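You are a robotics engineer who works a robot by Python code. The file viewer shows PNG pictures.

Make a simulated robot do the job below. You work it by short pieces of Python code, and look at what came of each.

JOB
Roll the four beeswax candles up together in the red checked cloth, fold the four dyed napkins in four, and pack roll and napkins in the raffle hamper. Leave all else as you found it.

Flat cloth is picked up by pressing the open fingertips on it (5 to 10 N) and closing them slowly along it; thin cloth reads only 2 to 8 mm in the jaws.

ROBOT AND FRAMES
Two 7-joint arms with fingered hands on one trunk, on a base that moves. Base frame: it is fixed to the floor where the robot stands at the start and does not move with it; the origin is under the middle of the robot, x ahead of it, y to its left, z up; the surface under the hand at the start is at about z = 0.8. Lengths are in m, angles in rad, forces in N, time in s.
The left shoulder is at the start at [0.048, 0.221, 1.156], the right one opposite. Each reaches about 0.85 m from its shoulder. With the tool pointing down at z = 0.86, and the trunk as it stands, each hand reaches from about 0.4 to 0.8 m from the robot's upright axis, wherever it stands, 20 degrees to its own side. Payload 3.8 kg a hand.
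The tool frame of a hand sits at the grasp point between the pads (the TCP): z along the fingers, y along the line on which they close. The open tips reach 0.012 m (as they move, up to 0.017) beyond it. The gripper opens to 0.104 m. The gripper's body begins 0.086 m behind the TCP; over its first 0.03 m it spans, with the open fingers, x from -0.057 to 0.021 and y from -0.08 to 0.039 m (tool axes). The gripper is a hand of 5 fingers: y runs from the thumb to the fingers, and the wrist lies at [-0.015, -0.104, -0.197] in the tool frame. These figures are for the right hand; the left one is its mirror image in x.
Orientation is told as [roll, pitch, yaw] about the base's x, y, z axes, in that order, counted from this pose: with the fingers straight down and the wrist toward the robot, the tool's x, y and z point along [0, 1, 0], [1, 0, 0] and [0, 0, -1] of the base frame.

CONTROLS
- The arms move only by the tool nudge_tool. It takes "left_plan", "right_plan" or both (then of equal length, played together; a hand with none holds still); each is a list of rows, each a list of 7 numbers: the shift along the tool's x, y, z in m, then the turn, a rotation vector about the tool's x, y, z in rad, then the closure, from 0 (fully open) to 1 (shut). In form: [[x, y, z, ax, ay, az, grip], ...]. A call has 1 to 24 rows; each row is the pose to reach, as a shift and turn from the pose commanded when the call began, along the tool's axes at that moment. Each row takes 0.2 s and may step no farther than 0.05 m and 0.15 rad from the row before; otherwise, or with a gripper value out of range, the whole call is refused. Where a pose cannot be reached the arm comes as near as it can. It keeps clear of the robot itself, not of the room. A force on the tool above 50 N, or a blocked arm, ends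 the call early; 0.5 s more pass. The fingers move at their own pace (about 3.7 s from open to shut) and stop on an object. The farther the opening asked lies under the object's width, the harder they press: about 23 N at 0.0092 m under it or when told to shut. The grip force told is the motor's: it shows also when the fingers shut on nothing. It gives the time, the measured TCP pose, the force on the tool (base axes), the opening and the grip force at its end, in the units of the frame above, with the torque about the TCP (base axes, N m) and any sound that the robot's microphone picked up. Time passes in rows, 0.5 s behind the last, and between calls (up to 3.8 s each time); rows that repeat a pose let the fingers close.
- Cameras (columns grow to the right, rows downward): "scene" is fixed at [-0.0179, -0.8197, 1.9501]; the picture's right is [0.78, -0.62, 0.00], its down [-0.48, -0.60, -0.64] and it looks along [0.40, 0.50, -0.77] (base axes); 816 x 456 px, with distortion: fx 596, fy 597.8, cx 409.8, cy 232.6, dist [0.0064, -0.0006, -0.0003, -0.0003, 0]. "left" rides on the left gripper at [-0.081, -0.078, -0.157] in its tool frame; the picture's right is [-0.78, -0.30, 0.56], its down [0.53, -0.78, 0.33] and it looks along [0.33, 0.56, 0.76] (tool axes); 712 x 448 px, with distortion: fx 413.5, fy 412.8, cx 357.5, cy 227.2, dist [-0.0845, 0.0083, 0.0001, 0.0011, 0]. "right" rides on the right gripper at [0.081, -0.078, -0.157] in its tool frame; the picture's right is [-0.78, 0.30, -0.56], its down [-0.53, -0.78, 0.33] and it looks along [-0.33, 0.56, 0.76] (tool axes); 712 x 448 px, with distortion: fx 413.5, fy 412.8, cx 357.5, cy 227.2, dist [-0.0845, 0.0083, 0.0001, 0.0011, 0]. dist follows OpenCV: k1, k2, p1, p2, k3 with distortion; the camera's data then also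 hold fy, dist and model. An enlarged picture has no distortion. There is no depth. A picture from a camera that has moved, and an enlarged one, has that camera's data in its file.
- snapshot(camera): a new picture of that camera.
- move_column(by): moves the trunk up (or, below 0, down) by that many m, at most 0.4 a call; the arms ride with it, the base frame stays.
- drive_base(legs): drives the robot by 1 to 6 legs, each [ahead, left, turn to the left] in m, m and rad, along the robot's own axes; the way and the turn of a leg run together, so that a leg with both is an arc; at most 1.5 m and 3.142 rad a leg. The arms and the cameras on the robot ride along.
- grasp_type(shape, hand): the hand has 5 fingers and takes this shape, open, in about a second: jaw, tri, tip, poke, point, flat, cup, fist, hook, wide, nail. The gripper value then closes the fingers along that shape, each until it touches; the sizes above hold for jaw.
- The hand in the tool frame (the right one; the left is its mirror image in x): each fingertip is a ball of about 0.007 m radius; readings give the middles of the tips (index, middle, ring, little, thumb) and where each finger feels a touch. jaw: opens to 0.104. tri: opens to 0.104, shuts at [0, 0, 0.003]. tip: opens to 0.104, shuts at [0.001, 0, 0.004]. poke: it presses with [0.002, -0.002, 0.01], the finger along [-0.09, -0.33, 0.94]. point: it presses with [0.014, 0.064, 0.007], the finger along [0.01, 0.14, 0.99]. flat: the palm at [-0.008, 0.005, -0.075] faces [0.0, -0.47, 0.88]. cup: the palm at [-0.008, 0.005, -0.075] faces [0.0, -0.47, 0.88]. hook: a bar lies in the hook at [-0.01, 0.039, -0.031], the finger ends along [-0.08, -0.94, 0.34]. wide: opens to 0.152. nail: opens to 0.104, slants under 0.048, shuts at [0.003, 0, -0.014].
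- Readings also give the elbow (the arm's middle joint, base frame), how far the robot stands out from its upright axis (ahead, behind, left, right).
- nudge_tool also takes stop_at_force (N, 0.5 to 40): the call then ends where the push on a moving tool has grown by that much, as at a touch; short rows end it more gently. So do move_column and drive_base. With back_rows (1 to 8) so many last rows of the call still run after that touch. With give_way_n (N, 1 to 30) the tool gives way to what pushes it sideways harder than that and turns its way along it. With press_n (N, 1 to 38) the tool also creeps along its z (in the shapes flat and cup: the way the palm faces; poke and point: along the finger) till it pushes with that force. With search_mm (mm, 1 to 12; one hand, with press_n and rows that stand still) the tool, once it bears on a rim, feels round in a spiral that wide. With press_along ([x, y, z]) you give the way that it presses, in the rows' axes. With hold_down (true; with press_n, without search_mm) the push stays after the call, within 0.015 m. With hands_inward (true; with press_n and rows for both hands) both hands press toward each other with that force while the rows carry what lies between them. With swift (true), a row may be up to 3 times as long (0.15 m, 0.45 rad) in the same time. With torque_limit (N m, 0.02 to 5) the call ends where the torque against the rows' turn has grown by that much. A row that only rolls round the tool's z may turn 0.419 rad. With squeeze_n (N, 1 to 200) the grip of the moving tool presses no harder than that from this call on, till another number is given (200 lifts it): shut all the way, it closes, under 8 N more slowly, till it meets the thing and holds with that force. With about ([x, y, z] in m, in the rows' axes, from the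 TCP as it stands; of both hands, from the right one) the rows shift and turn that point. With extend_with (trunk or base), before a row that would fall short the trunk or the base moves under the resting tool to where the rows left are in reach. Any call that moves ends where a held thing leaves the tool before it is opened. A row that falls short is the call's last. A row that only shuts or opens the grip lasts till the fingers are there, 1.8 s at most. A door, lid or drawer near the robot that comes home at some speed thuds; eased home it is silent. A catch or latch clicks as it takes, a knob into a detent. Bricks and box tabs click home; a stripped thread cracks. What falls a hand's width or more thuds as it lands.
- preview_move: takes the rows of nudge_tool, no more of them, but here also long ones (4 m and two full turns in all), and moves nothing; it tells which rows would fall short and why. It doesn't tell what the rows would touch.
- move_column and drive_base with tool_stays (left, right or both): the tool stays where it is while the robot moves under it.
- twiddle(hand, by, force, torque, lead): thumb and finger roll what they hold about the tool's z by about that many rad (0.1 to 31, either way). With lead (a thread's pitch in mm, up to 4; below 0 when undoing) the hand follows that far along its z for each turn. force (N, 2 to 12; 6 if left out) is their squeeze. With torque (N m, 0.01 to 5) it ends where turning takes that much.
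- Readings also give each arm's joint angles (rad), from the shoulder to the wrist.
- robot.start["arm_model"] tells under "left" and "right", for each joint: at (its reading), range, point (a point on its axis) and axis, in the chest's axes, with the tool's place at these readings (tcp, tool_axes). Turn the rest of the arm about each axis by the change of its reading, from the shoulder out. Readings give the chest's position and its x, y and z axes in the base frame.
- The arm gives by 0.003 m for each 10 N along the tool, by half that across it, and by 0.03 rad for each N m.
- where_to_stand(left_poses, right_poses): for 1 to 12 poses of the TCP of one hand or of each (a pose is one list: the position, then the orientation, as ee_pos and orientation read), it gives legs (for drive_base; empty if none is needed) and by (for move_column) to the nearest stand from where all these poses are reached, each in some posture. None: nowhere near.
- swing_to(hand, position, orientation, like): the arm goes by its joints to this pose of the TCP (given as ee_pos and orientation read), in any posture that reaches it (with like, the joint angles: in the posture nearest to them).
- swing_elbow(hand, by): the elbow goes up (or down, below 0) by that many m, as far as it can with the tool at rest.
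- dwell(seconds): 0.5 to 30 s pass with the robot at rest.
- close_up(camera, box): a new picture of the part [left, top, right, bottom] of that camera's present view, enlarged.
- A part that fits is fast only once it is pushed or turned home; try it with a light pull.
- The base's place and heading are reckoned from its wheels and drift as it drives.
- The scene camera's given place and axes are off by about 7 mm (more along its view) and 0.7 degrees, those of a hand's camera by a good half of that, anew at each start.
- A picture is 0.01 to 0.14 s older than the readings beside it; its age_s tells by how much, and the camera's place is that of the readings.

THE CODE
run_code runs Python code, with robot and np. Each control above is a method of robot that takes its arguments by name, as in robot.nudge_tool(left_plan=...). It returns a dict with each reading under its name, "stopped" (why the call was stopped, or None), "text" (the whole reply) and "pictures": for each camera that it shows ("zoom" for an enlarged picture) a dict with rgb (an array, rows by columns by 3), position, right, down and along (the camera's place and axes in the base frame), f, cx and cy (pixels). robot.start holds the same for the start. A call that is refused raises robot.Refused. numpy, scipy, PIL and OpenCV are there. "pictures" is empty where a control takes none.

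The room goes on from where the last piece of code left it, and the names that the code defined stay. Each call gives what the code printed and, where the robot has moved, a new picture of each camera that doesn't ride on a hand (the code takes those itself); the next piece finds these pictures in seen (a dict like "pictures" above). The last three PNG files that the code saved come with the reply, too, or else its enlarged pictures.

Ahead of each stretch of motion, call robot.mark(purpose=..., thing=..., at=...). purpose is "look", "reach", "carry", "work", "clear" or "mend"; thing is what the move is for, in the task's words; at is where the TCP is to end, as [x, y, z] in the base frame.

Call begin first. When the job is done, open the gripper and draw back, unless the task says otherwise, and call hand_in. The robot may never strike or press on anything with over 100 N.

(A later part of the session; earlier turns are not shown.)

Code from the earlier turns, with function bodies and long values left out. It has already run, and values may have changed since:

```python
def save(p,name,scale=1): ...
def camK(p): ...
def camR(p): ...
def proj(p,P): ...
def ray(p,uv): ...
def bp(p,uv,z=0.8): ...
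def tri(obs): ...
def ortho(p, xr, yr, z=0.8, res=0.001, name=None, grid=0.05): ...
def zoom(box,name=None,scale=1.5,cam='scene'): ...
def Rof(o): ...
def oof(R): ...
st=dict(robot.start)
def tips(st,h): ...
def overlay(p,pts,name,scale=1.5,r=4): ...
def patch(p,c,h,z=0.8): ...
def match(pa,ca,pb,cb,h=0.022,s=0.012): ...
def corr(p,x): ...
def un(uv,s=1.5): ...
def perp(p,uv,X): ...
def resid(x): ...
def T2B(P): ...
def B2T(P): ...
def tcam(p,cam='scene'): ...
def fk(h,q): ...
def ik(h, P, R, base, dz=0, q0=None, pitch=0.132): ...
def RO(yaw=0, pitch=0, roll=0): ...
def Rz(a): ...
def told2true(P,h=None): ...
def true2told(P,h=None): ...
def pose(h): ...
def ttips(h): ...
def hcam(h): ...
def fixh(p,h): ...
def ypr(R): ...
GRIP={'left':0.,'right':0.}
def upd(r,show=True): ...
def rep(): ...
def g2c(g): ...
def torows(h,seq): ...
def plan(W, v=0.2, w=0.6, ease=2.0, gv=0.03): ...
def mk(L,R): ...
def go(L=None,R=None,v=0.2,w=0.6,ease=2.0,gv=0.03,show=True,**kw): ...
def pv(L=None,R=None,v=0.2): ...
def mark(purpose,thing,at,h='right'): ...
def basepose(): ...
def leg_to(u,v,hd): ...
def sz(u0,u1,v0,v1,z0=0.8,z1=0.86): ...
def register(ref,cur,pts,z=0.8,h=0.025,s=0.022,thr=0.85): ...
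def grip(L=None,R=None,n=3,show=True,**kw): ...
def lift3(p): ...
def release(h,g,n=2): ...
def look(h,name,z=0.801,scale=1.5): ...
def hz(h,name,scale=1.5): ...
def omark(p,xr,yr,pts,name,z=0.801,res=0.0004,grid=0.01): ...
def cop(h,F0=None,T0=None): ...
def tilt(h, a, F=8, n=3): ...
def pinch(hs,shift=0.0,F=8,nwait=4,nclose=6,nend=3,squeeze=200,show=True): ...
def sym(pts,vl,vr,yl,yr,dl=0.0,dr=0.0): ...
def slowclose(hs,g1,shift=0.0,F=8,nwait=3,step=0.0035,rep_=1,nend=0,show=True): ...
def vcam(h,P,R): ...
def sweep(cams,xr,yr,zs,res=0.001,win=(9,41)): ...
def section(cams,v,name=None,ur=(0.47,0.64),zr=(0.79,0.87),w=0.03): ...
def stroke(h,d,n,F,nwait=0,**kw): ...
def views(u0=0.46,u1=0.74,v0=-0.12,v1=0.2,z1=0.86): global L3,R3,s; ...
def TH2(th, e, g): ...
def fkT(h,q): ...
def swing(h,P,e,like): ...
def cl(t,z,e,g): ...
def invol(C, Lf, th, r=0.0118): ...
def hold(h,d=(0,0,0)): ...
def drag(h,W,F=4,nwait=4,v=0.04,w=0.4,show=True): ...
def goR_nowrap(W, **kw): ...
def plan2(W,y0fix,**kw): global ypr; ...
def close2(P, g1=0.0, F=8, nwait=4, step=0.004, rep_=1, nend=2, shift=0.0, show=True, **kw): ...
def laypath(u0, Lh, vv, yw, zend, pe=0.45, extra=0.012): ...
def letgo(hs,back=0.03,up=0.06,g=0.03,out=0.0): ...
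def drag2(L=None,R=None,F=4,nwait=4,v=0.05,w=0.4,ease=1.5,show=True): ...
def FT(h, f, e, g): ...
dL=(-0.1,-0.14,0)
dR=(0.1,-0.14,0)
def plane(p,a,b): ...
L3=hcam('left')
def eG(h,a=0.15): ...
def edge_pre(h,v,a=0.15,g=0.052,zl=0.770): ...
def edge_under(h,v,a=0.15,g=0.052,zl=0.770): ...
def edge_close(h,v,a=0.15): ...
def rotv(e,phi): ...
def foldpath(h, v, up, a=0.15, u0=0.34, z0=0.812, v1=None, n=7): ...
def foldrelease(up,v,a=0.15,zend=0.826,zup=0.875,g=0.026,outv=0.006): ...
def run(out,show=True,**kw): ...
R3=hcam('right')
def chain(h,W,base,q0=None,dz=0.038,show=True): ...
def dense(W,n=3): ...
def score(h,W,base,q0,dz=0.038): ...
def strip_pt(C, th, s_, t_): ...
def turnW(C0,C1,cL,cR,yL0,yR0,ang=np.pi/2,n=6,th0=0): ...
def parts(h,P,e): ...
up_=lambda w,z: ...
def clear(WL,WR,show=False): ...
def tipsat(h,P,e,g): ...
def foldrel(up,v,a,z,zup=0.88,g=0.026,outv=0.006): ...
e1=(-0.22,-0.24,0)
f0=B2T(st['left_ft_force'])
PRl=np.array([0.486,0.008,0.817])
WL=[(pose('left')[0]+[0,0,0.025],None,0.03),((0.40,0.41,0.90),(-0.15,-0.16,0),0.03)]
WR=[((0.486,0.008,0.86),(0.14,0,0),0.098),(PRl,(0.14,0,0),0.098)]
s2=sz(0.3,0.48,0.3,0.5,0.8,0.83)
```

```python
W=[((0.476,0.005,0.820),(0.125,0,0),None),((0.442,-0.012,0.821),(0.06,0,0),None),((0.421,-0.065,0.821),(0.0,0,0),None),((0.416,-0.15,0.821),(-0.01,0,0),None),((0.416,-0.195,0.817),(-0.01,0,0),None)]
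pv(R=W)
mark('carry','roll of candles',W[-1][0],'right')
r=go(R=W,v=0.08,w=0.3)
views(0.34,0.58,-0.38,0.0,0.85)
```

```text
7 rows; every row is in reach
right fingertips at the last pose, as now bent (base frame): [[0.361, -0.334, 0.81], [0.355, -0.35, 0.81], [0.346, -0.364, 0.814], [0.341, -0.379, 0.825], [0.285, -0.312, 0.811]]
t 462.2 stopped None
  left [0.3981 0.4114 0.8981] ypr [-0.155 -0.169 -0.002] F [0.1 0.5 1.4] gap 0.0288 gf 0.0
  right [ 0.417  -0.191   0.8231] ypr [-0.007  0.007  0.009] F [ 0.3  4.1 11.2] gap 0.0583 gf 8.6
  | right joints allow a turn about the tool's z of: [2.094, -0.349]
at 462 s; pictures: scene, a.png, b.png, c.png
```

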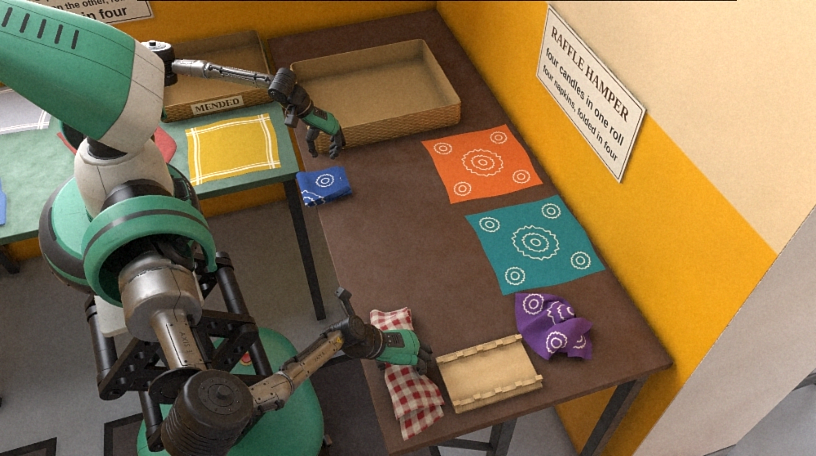

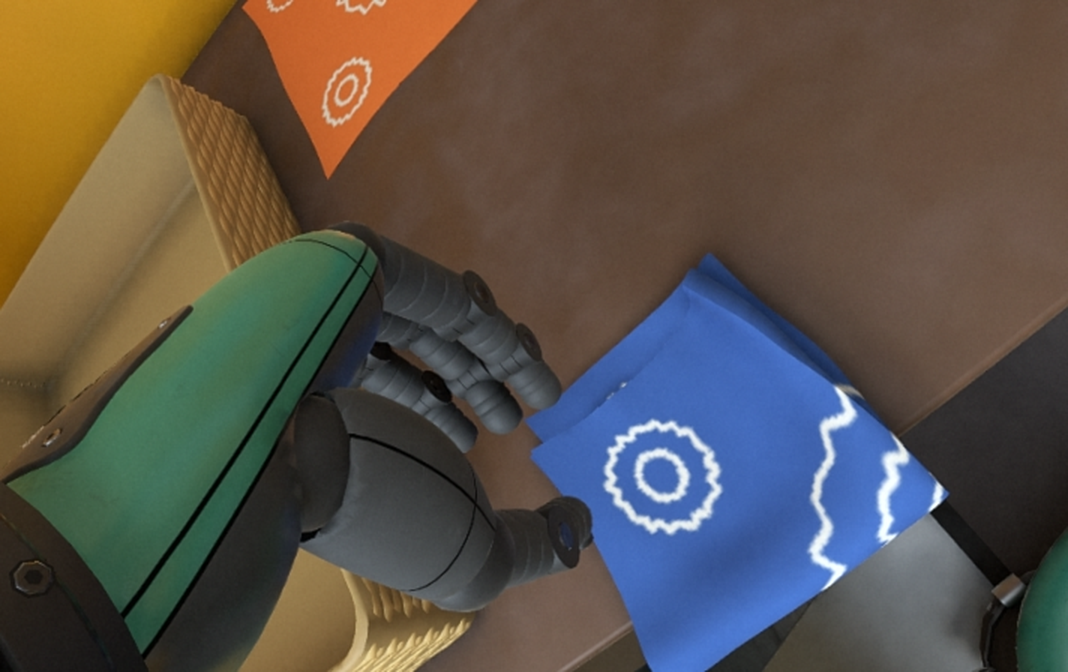

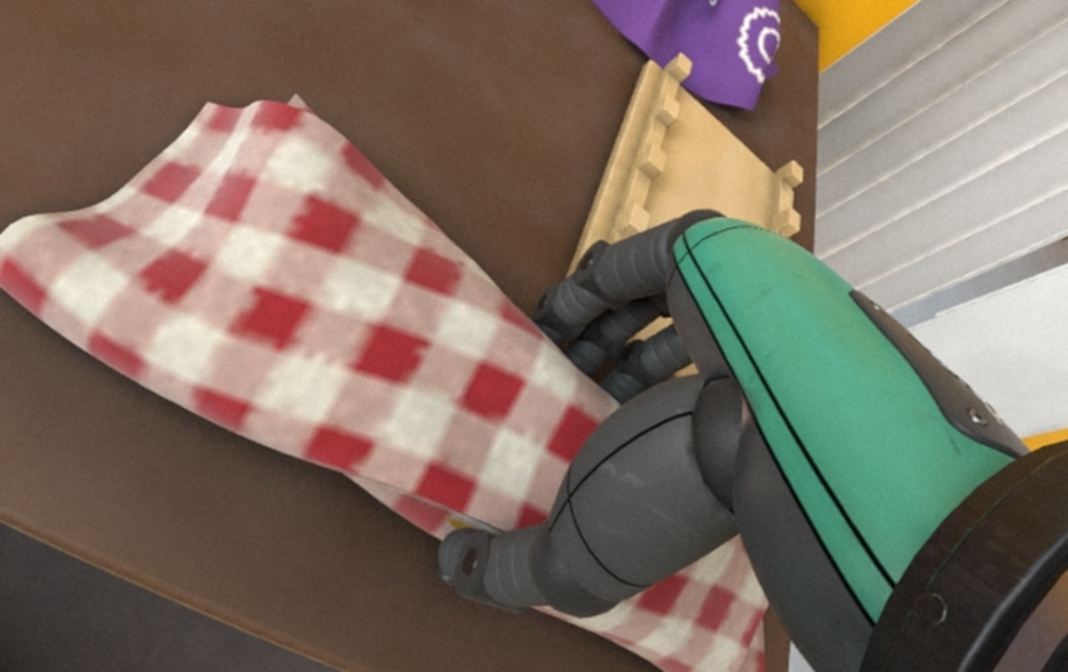

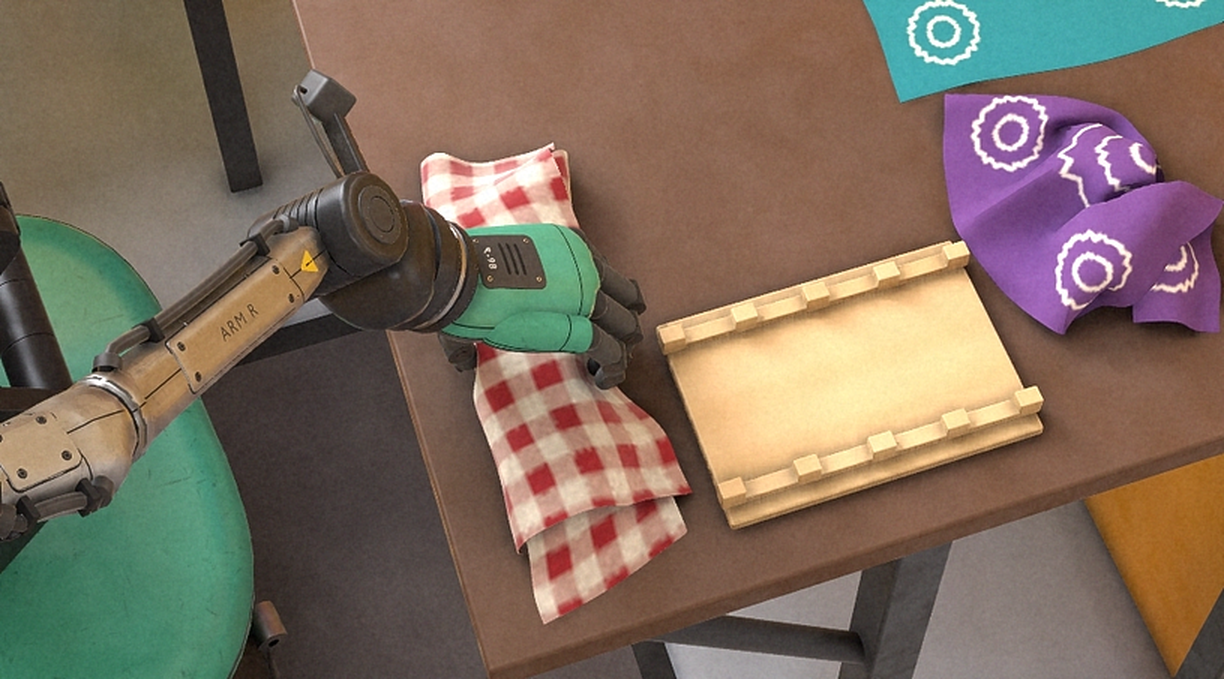

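```python
z=fixh(zoom([200,270,420,420],cam='right'),'right');save(z,'a.png',1.5)
save(sz(0.36,0.50,-0.36,-0.2,0.8,0.85),'b.png',1.5);save(sz(0.36,0.50,-0.18,-0.02,0.8,0.85),'c.png',1.5)
print(ttips('right'),st['right_torque'],st['right_joint angles'])
```

```text
[[ 0.4525 -0.1845  0.8191]
 [ 0.4505 -0.2028  0.8188]
 [ 0.4482 -0.2186  0.8217]
 [ 0.447  -0.2346  0.8348]
 [ 0.3775 -0.1879  0.8195]] [-0.06, -0.24, 0.04] [0.545, 1.642, -1.114, 2.182, 0.431, -0.672, 1.361]
at 462 s; pictures: a.png, b.png, c.png
```

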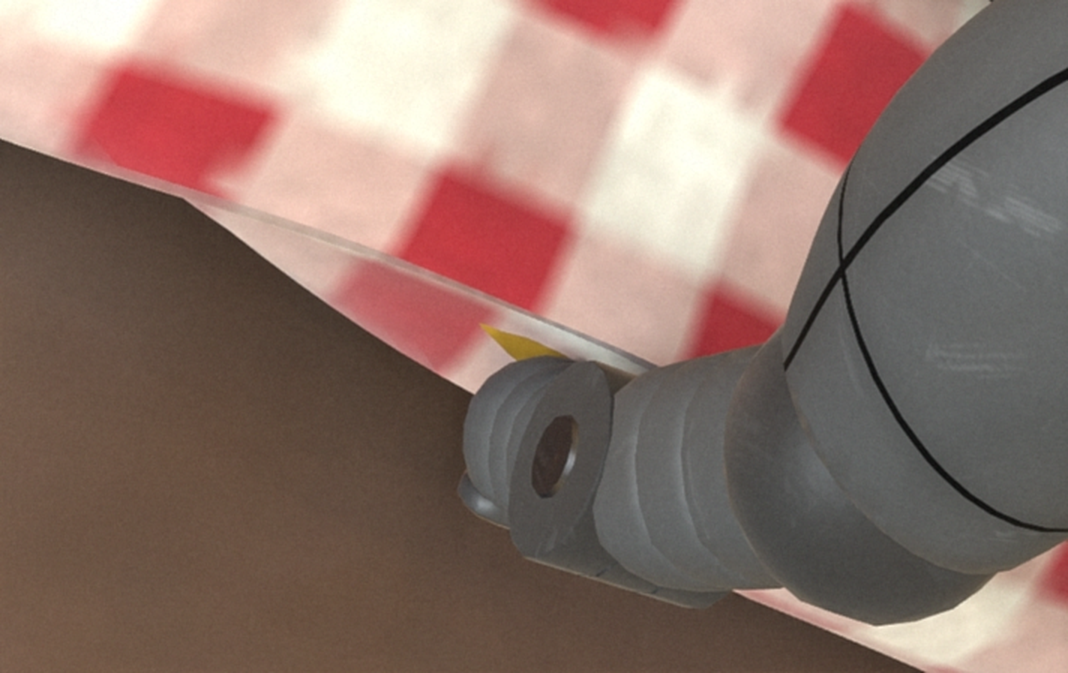

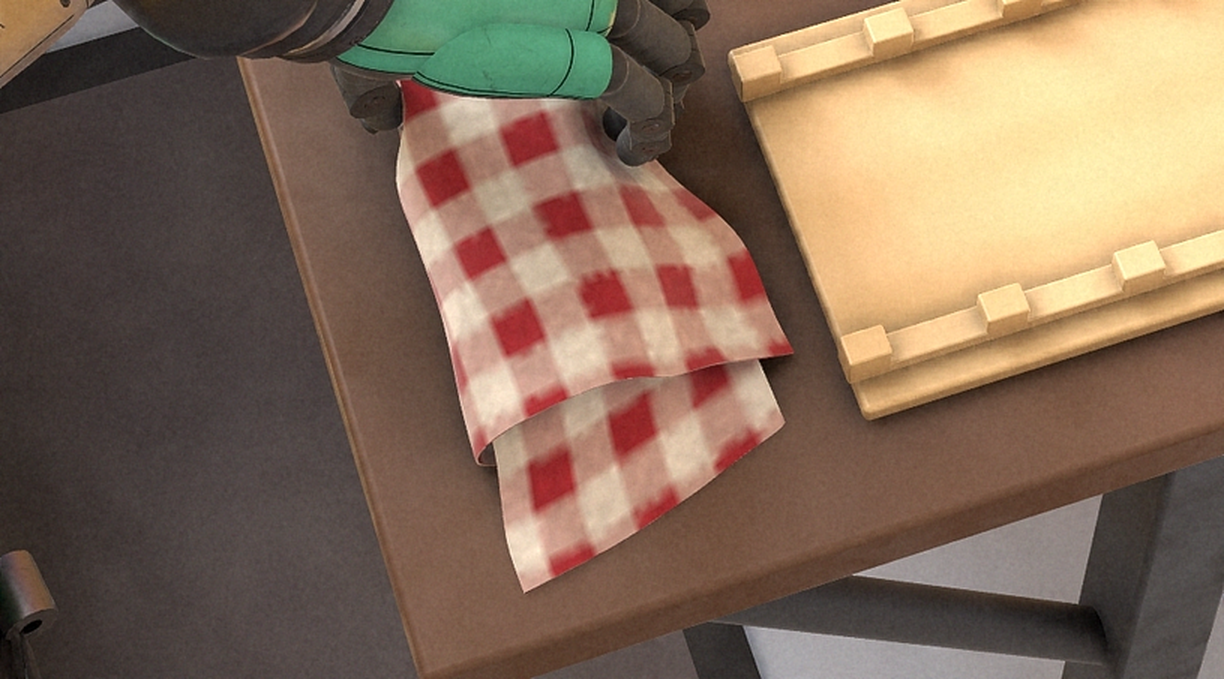

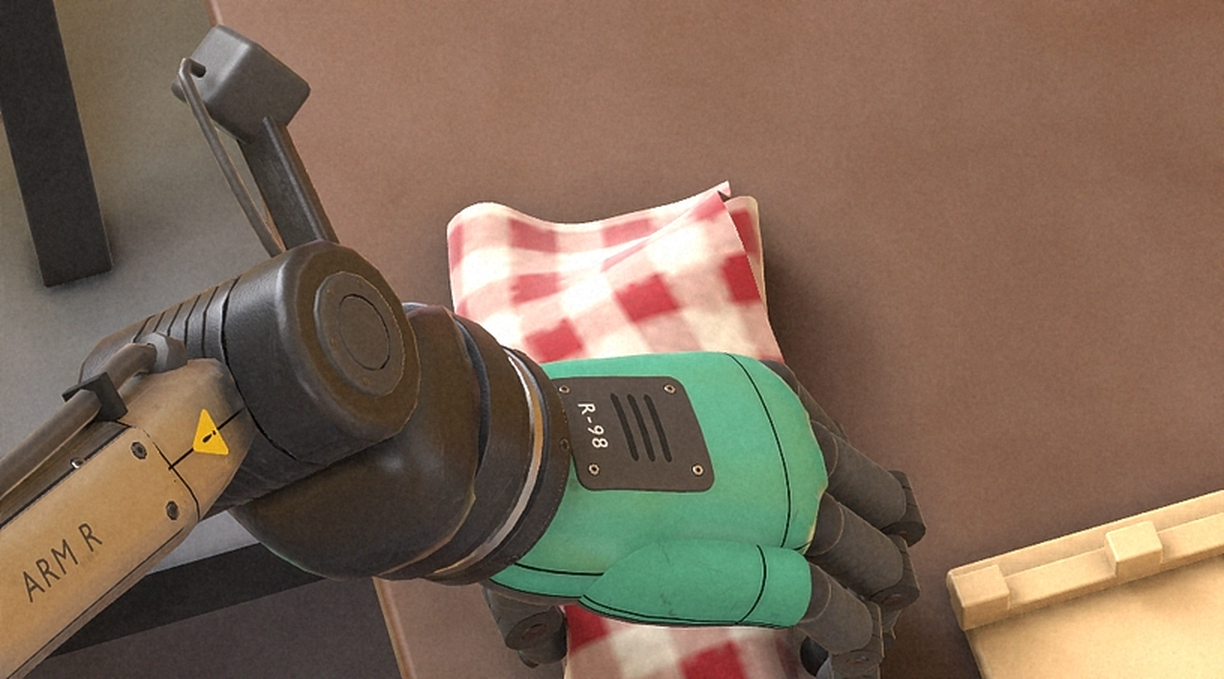

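```python
mark('clear','roll of candles',(0.43,-0.15,0.92),'right')
r=go(R=[((0.416,-0.192,0.821),(-0.01,0,0),0.062),((0.416,-0.192,0.822),(-0.01,0,0),0.086),((0.416,-0.19,0.865),(-0.01,0,0),0.088),((0.44,-0.15,0.915),(0.02,-0.05,0),0.075)],v=[0.03,0.03,0.08,0.14],gv=0.025)
views(0.34,0.52,-0.37,-0.02,0.85)
```

```text
t 465.9 stopped None
  left [0.3991 0.4102 0.8984] ypr [-0.155 -0.171 -0.002] F [-0.3  0.4  1.6] gap 0.0288 gf 0.0
  right [ 0.4398 -0.1533  0.9086] ypr [ 0.018 -0.061 -0.002] F [-0.1  0.1 -0.3] gap 0.076 gf 0.0
  | right joints allow a turn about the tool's z of: [2.094, -3.665]
at 466 s; pictures: scene, a.png, b.png, c.png
```

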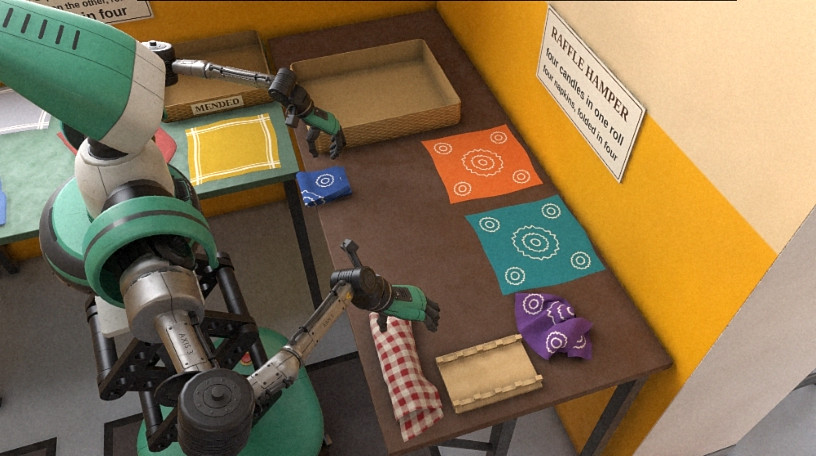

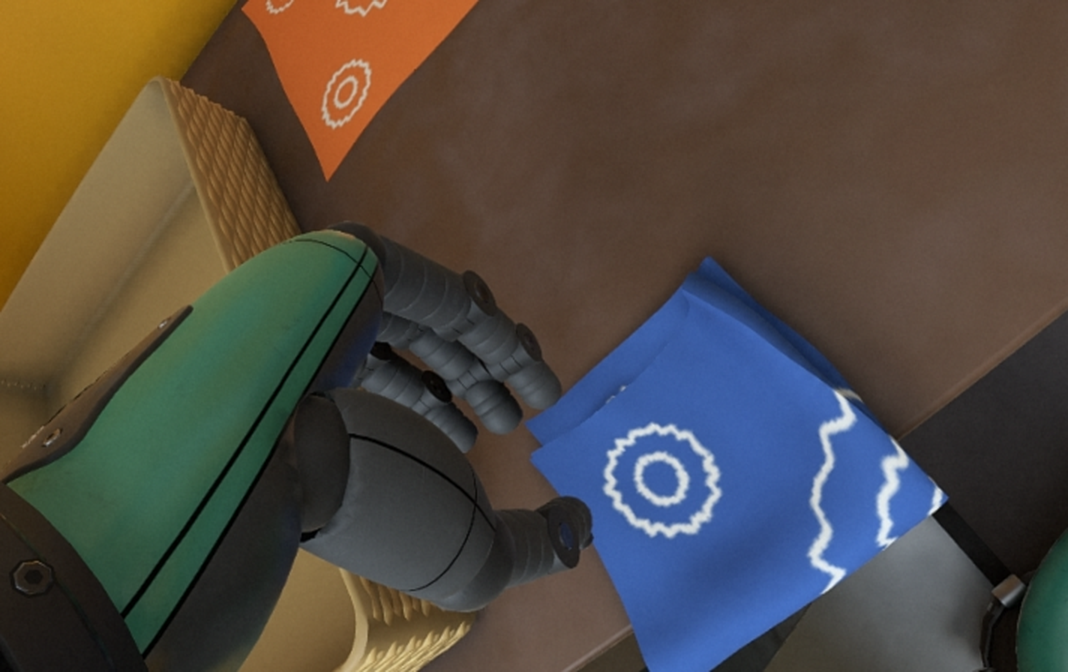

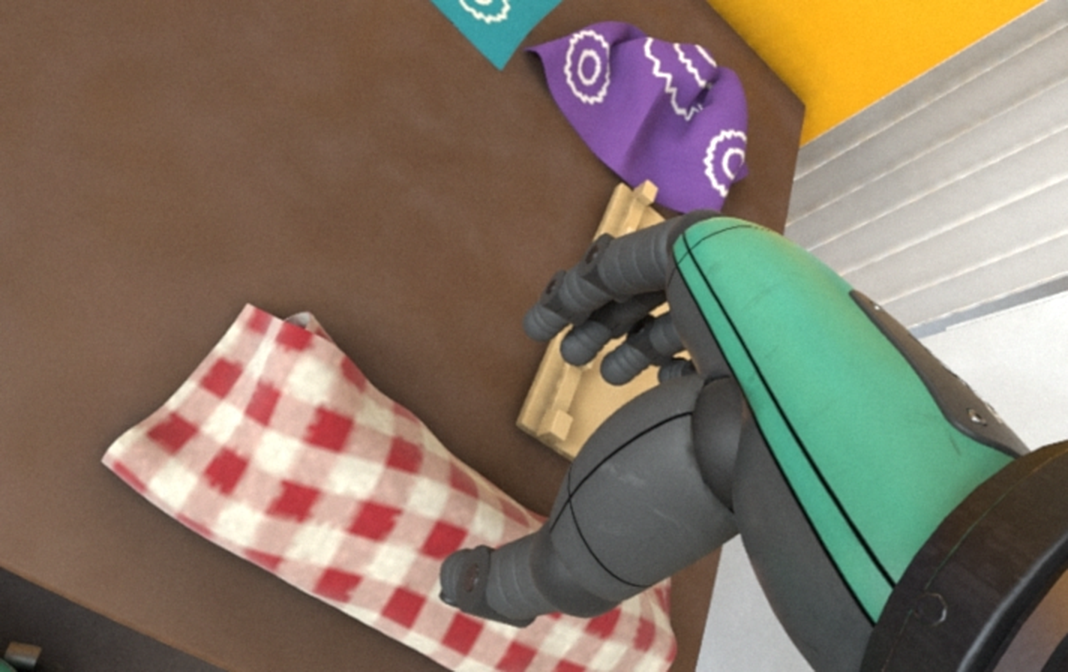

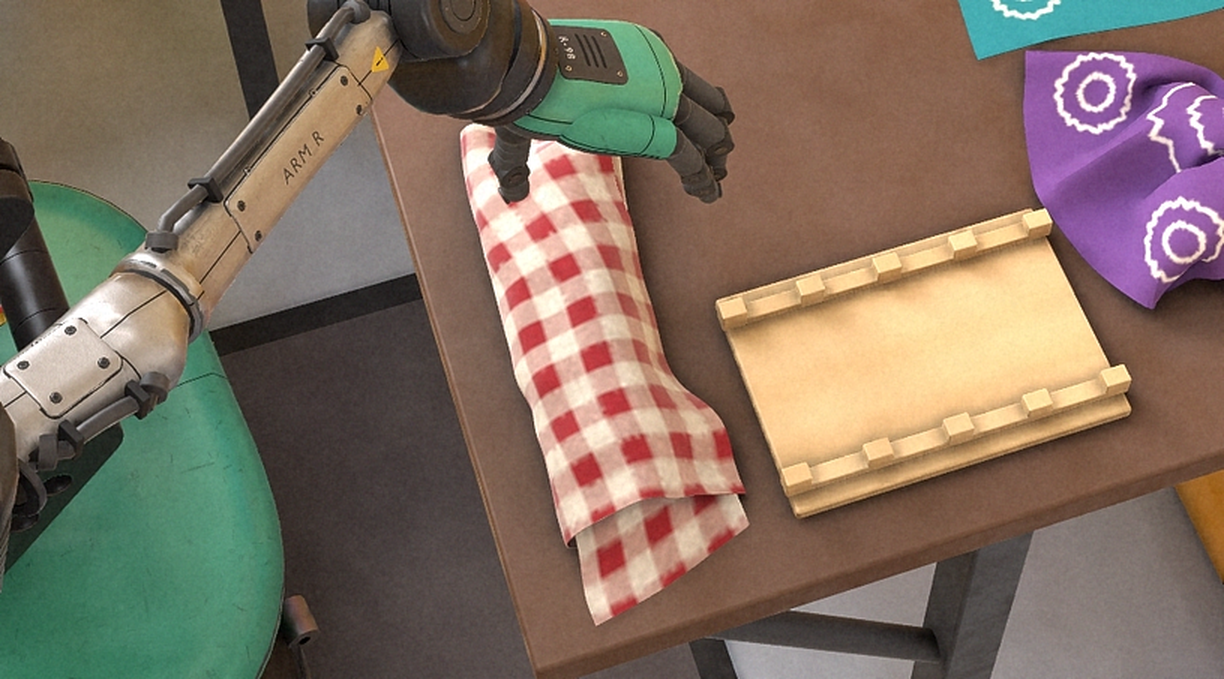

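```python
S=tcam(robot.snapshot(camera='scene')['pictures']['scene'])
s=sz(0.66,1.0,-0.33,0.5,0.8,0.82);omark(s,(0.66,1.0),(-0.33,0.5),[],'a.png',res=0.0007,grid=0.02)
qR0=np.array([1.0,0.5,-1.1,1.3,0.5,-1.4,1.0]);qL0=np.array([1.0,0.5,-1.0,1.3,0.5,-1.4,0.9])
for base in((0.0,0.10,0),(0.01,0.08,0),(0.02,0.08,0),(0.03,0.08,0)):
    print(base)
    for pt in(-0.1,0.0,0.15):
        eL=(-0.2,pt,0);eR=(0.05,pt,0)
        a=ik('left',FT('left',(0.727,0.135,0.811),eL,0.02),RO(*eL),base,0.038,qL0);c=ik('right',FT('right',(0.727,-0.05,0.808),eR,0.02),RO(*eR),base,0.038,qR0)
        print('  far',pt,'L err %.3f q4 %.2f R err %.3f q4 %.2f'%(a[1]+a[2]*0.1,a[0][3],c[1]+c[2]*0.1,c[0][3]))
    for h,v_,q in(('left',0.21,qL0),('right',0.01,qR0)):
        e=dL if h=='left' else dR
        W=[(FT(h,(0.45,v_,0.812),e,0.03),e,0.03),(FT(h,(0.36,v_,0.812),e,0.03),e,0.03)]+edge_pre(h,v_)+edge_close(h,v_)[-1:]+foldpath(h,v_,0.553)
        print('  ',h,score(h,W,base,q))
```

```text
(0.0, 0.1, 0)
  far -0.1 L err 0.003 q4 0.19 R err 0.000 q4 0.65
  far 0.0 L err 0.000 q4 0.61 R err 0.000 q4 0.84
  far 0.15 L err 0.000 q4 0.86 R err 0.000 q4 1.02
   left err 0.003 min|q6| 1.14 margin 0.03(j4) elbow z 1.01-1.04 qend [ 1.   0.4 -0.9  1.3  0.9 -1.5  0.5]
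   right err 0.000 min|q6| 1.26 margin 0.04(j4) elbow z 1.00-1.07 qend [ 1.2  0.5 -1.1  1.2  1.1 -1.4  0.6]
(0.01, 0.08, 0)
  far -0.1 L err 0.000 q4 0.56 R err 0.000 q4 0.75
  far 0.0 L err 0.000 q4 0.79 R err 0.000 q4 0.91
  far 0.15 L err 0.000 q4 0.98 R err 0.000 q4 1.08
   left err 0.016 min|q6| 1.04 margin 0.03(j4) elbow z 1.02-1.04 qend [ 0.9  0.5 -0.8  1.3  0.9 -1.5  0.5]
   right err 0.000 min|q6| 1.34 margin 0.04(j4) elbow z 0.99-1.07 qend [ 1.1  0.4 -1.1  1.3  1.  -1.4  0.7]
(0.02, 0.08, 0)
  far -0.1 L err 0.000 q4 0.70 R err 0.000 q4 0.85
  far 0.0 L err 0.000 q4 0.88 R err 0.000 q4 0.99
  far 0.15 L err 0.000 q4 1.05 R err 0.000 q4 1.14
   left err 0.024 min|q6| 1.03 margin 0.03(j4) elbow z 1.01-1.04 qend [ 0.9  0.5 -0.8  1.4  0.9 -1.5  0.5]
   right err 0.004 min|q6| 1.36 margin 0.03(j4) elbow z 0.99-1.06 qend [ 1.1  0.4 -1.1  1.3  1.  -1.4  0.7]
(0.03, 0.08, 0)
  far -0.1 L err 0.000 q4 0.81 R err 0.000 q4 0.94
  far 0.0 L err 0.000 q4 0.96 R err 0.000 q4 1.07
  far 0.15 L err 0.000 q4 1.12 R err 0.000 q4 1.21
   left err 0.032 min|q6| 1.03 margin 0.03(j4) elbow z 1.01-1.04 qend [ 0.9  0.5 -0.7  1.4  0.8 -1.6  0.5]
   right err 0.011 min|q6| 1.37 margin 0.03(j4) elbow z 0.99-1.04 qend [ 1.   0.4 -1.   1.4  1.  -1.5  0.7]
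at 466 s; pictures: a.png
```

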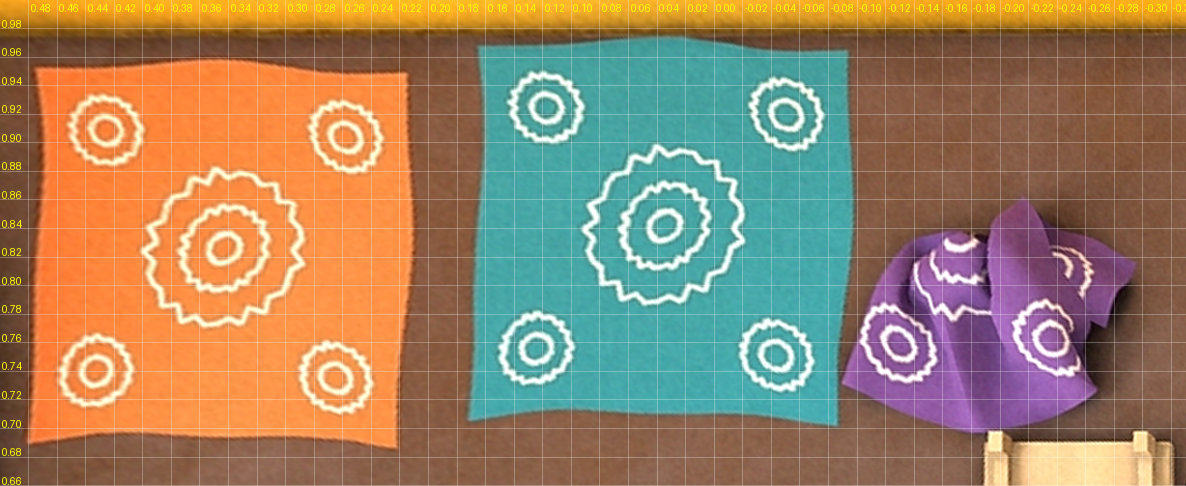

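```python
mark('reach','teal napkin',(0.73,0.135,0.815),'left')
upd(robot.drive_base(legs=[leg_to(0.0,0.10,0.0)]),False);print(basepose())
gd=0.012
eL0=(-0.2,0.02,0);eR0=(0.05,0.0,0)
cL=np.array([0.743,0.137]);cR=np.array([0.741,-0.05])
PL=FT('left',(*cL,0.8135),eL0,gd);PR=FT('right',(*cR,0.811),eR0,gd)
WL=[((0.62,0.21,0.89),(-0.22,0,0),0.018),(PL+[-0.004,0,0.022],eL0,gd),(PL,eL0,gd)]
WR=[((0.60,-0.10,0.895),(0.0,0,0),0.035),(PR+[-0.004,0,0.022],eR0,gd),(PR,eR0,gd)]
pv(WL,WR);print(clear(WL,WR))
```

```text
[0.0032 0.1028 0.0058]
13 rows; left hand would fall short: row 12, 13 (row 12: the arm is stretched; short by 0.006 m and 0.0 rad; the last pose is in reach with the trunk moved by -0.1 m; with extend_with the robot looks for a place from which the rows are in reach)
left fingertips at the last pose, as now bent (base frame): [[0.751, -0.137, 0.814], [0.76, -0.123, 0.814], [0.77, -0.109, 0.818], [0.778, -0.096, 0.83], [0.716, -0.109, 0.814]]
right fingertips at the last pose, as now bent (base frame): [[0.71, -0.303, 0.809], [0.706, -0.319, 0.809], [0.701, -0.336, 0.813], [0.698, -0.35, 0.827], [0.624, -0.282, 0.81]]
0.046
at 467 s; pictures: scene
```

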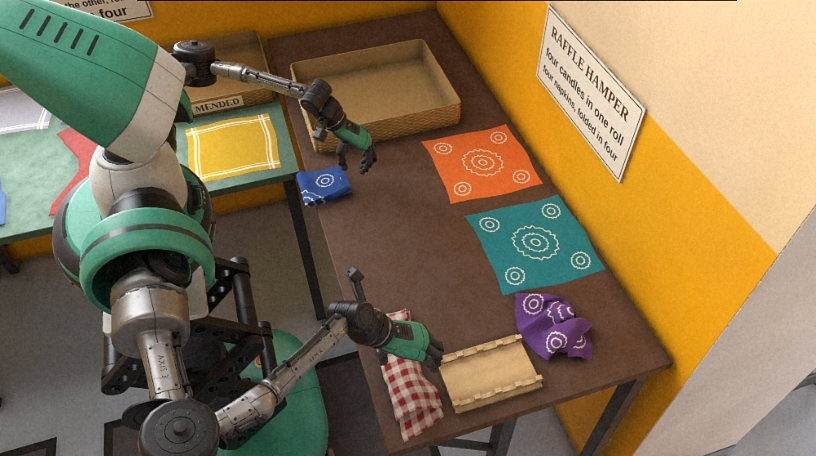

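```python
gd=0.012
eL0=(-0.36,0.02,0);eR0=(0.12,-0.06,0)
cL=np.array([0.735,0.138]);cR=np.array([0.733,-0.052])
PL=FT('left',(*cL,0.8135),eL0,gd);PR=FT('right',(*cR,0.811),eR0,gd)
WL=[((0.62,0.22,0.88),(-0.32,0,0),0.018),(PL+[-0.008,0.002,0.02],eL0,gd),(PL,eL0,gd)]
WR=[((0.60,-0.10,0.89),(0.05,-0.05,0),0.035),(PR+[-0.004,0,0.02],eR0,gd),(PR,eR0,gd)]
pv(WL,WR);print(clear(WL,WR));print(tipsat('left',PL,eL0,gd),tipsat('right',PR,eR0,gd))
```

```text
13 rows; left hand would fall short: row 13 (row 13: the arm is stretched; short by 0.01 m and 0.0 rad; the last pose is in reach with the trunk moved by -0.1 m; with extend_with the robot looks for a place from which the rows are in reach)
left fingertips at the last pose, as now bent (base frame): [[0.742, -0.134, 0.814], [0.753, -0.121, 0.814], [0.765, -0.109, 0.818], [0.775, -0.098, 0.83], [0.712, -0.1, 0.814]]
right fingertips at the last pose, as now bent (base frame): [[0.702, -0.3, 0.807], [0.699, -0.316, 0.807], [0.696, -0.333, 0.811], [0.694, -0.348, 0.825], [0.614, -0.285, 0.813]]
0.076
[[0.7315 0.13   0.8136]
 [0.7375 0.1459 0.8135]
 [0.744  0.1607 0.8175]
 [0.7504 0.1743 0.8303]
 [0.7083 0.1452 0.8141]] [[ 0.7315 -0.0434  0.8111]
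 [ 0.7335 -0.0603  0.811 ]
 [ 0.7367 -0.0762  0.815 ]
 [ 0.7406 -0.0908  0.8277]
 [ 0.7055 -0.0526  0.8138]]
at 467 s; pictures: scene
```

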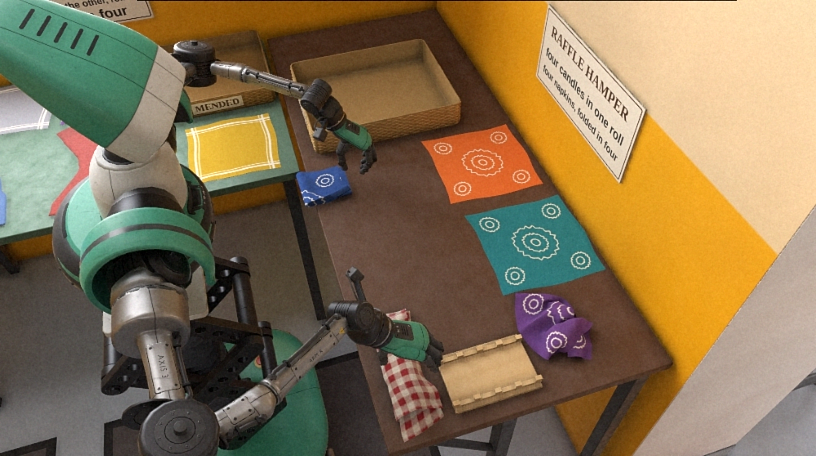

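```python
gd=0.012
eL0=(-0.27,0.35,0);eR0=(0.12,0.35,0)
cL=np.array([0.735,0.140]);cR=np.array([0.733,-0.054])
PL=TH2((*cL,0.8135),eL0,gd);PR=TH2((*cR,0.811),eR0,gd)
WL=[((0.62,0.22,0.88),(-0.28,0.15,0),0.018),(PL+[-0.008,0.002,0.02],eL0,gd),(PL,eL0,gd)]
WR=[((0.60,-0.10,0.89),(0.05,0.17,0),0.035),(PR+[-0.006,0,0.02],eR0,gd),(PR,eR0,gd)]
def tdrag(c,path,e0,e1,z,g=0.012):
    n=len(path);o=[]
    for k,d in enumerate(path):
        e=tuple(np.array(e0)+(np.array(e1)-np.array(e0))*(k+1)/n);o.append((TH2((*(np.array(c)+d),z),e,g),e,g))
    return o
path=[(-0.1,0.014),(-0.2,0.028),(-0.29,0.048),(-0.38,0.07)]
DL=tdrag(cL,path,eL0,(-0.22,0.35,0),0.811);DR=tdrag(cR,path,eR0,(0.17,0.35,0),0.808)
pv(WL+DL,WR+DR);print(clear(WL+DL,WR+DR))
```

```text
23 rows; every row is in reach
left fingertips at the last pose, as now bent (base frame): [[0.435, 0.053, 0.822], [0.444, 0.067, 0.822], [0.453, 0.082, 0.826], [0.458, 0.096, 0.838], [0.402, 0.081, 0.808]]
right fingertips at the last pose, as now bent (base frame): [[0.392, -0.111, 0.824], [0.39, -0.127, 0.825], [0.386, -0.144, 0.829], [0.379, -0.158, 0.842], [0.309, -0.101, 0.795]]
0.08
at 467 s; pictures: scene
```

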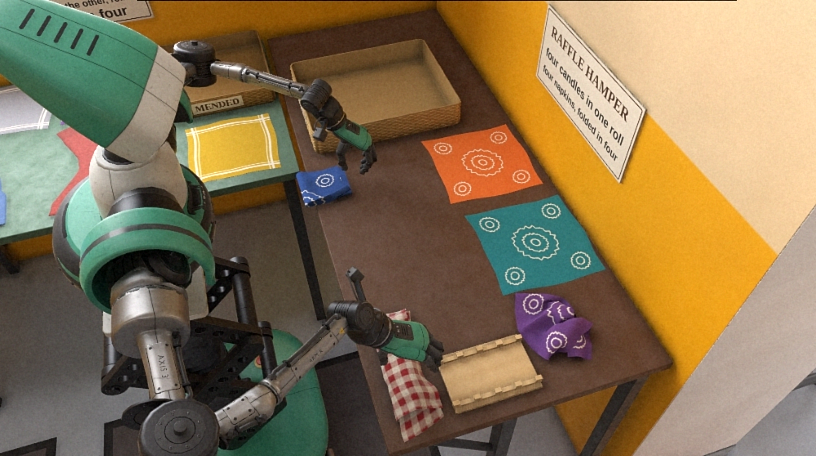

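```python
def press2(hs,F=5,n=4,dz=0.0,show=True):
    a={}
    for h in hs:
        R=pose(h)[1];d=R.T@np.array([0,0,-dz]);a[h+'_plan']=[[*map(float,d*min(1,(k+1)/2)),0,0,0,GRIP[h]] for k in range(n)]
    return upd(robot.nudge_tool(**a,press_n=F,press_along=list(map(float,R.T@np.array([0,0,-1.])))),show)
r=go(WL,WR,v=[0.22,0.16,0.06],gv=0.035)
F0={h:B2T(st[h+'_ft_force']) for h in('left','right')}
views(0.66,0.85,-0.12,0.2,0.84);print(ttips('left')[4],ttips('right')[4])
omark(L3,(0.66,0.85),(-0.12,0.2),[cL,cR],'a.png',res=0.0004,grid=0.02);omark(R3,(0.66,0.85),(-0.12,0.2),[cL,cR],'b.png',res=0.0004,grid=0.02)
```

```text
t 471.2 stopped None
  left [0.7464 0.1377 0.8219] ypr [-0.269  0.351  0.004] F [0.1 0.9 1.6] gap 0.013 gf 0.1
  right [ 0.7437 -0.0514  0.8189] ypr [ 0.121  0.346 -0.002] F [-0.4 -0.1 -0.2] gap 0.0138 gf 0.0
  | left joints allow a turn about the tool's z of: [0.0, -0.524] | right joints allow a turn about the tool's z of: [1.047, -0.175]
[0.7344 0.1408 0.8142] [ 0.7316 -0.0537  0.8108]
at 471 s; pictures: scene, c.png, a.png, b.png
```

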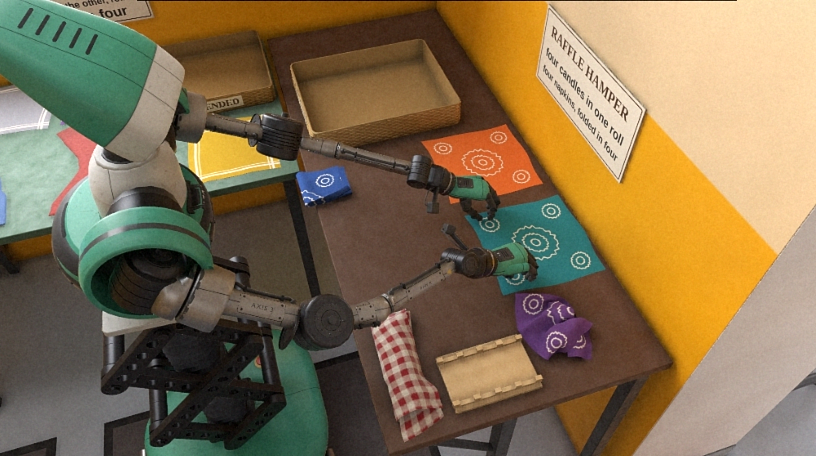

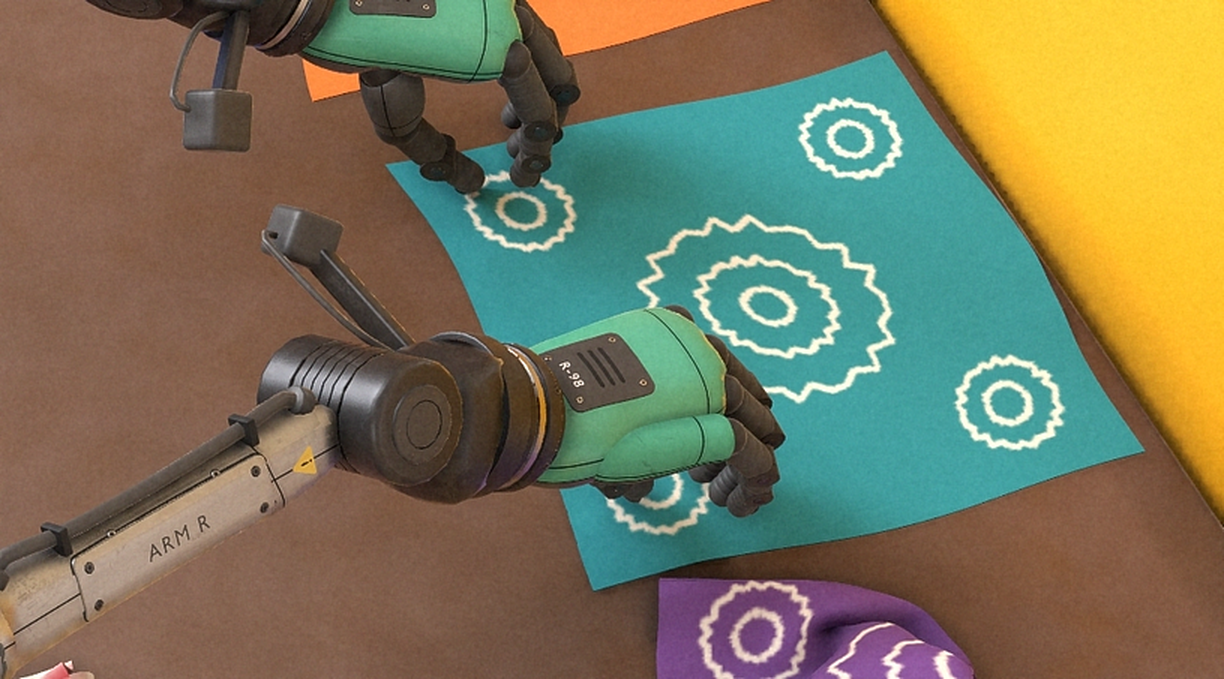

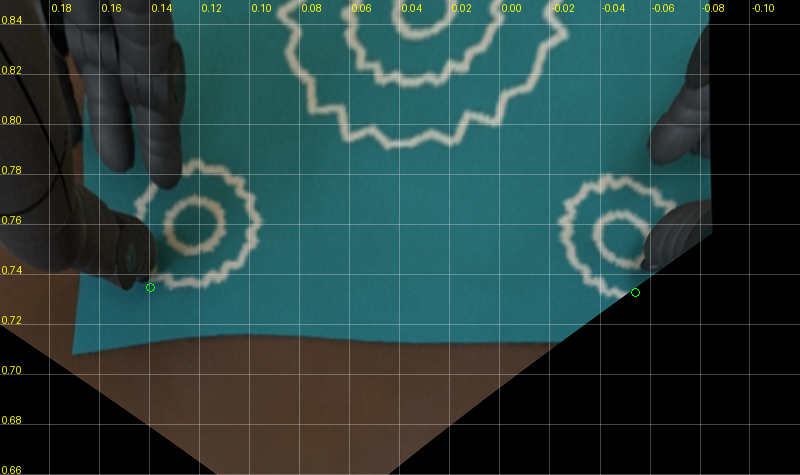

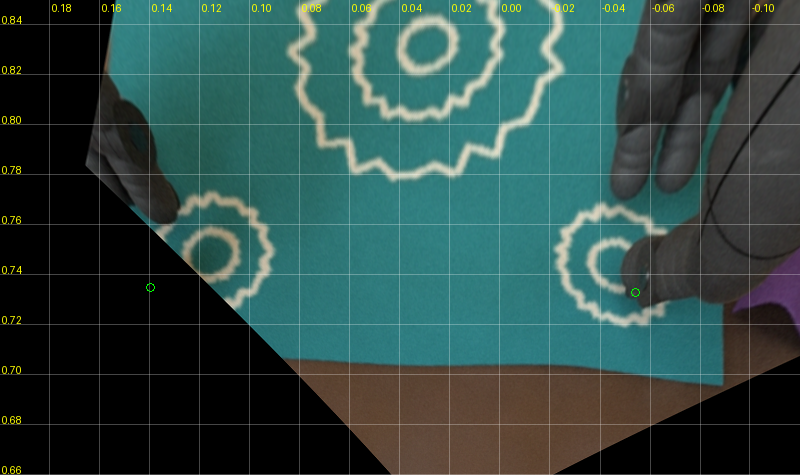

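```python
def press2(D,F=5,n=5,show=True):
    a={}
    for h,dd in D.items():
        R=pose(h)[1];d=R.T@np.array(dd,float);a[h+'_plan']=[[*map(float,d*min(1,(k+1)/2)),0,0,0,GRIP[h]] for k in range(n)]
    return upd(robot.nudge_tool(**a,press_n=F,press_along=list(map(float,R.T@np.array([0,0,-1.])))),show)
mark('carry','teal napkin',DL[-1][0],'left')
r=press2({'left':(0.007,0,-0.001),'right':(0.002,0,-0.001)},F=5,n=5)
dF=[B2T(st[h+'_ft_force'])[2]-F0[h][2] for h in('left','right')];print(dF,ttips('left')[4],ttips('right')[4])
if min(dF)>2:
    tl=ttips('left')[4];tr=ttips('right')[4]
    DL=tdrag(tl[:2],path[:2],eL0,(-0.245,0.35,0),tl[2]);DR=tdrag(tr[:2],path[:2],eR0,(0.145,0.35,0),tr[2])
    r=drag2(DL,DR,F=5,nwait=0,v=0.065)
views(0.48,0.85,-0.12,0.25,0.84)
```

```text
t 472.7 stopped None
  left [0.7522 0.1371 0.8203] ypr [-0.269  0.352  0.   ] F [-0.6  0.3  4.9] gap 0.011 gf 0.0
  right [ 0.745  -0.0516  0.8135] ypr [ 0.12   0.349 -0.002] F [-1.7 -0.1  5.7] gap 0.0118 gf 0.1
  | left_mean force: [-0.37, 0.93, 4.01] | left_touch: [-, -, -, -, [-0.004, -0.0158, 0.0121]] | right_mean force: [-1.06, 0.53, 3.45] | right_touch: [-, -, -, -, [0.0024, -0.0148, 0.012]] | left joints allow a turn about the tool's z of: [0.0, 0.0] | right joints allow a turn about the tool's z of: [0.873, -0.175]
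[np.float64(3.3000000000000003), np.float64(5.9)] [0.7416 0.1391 0.8137] [ 0.735  -0.053   0.8066]
t 476.6 stopped None
  left [0.5546 0.1642 0.8193] ypr [-0.241  0.352 -0.002] F [0.4 1.1 5.4] gap 0.0123 gf 0.1
  right [ 0.5491 -0.0231  0.816 ] ypr [0.148 0.358 0.002] F [ 1.5 -0.4  5.9] gap 0.0132 gf 0.0
  | left_touch: [-, -, -, -, [-0.0029, -0.017, 0.0118]] | right_touch: [-, -, -, -, [0.0043, -0.0174, 0.0126]] | left joints allow a turn about the tool's z of: [0.873, -2.094] | right joints allow a turn about the tool's z of: [3.142, -0.873]
at 477 s; pictures: scene, a.png, b.png, c.png
```

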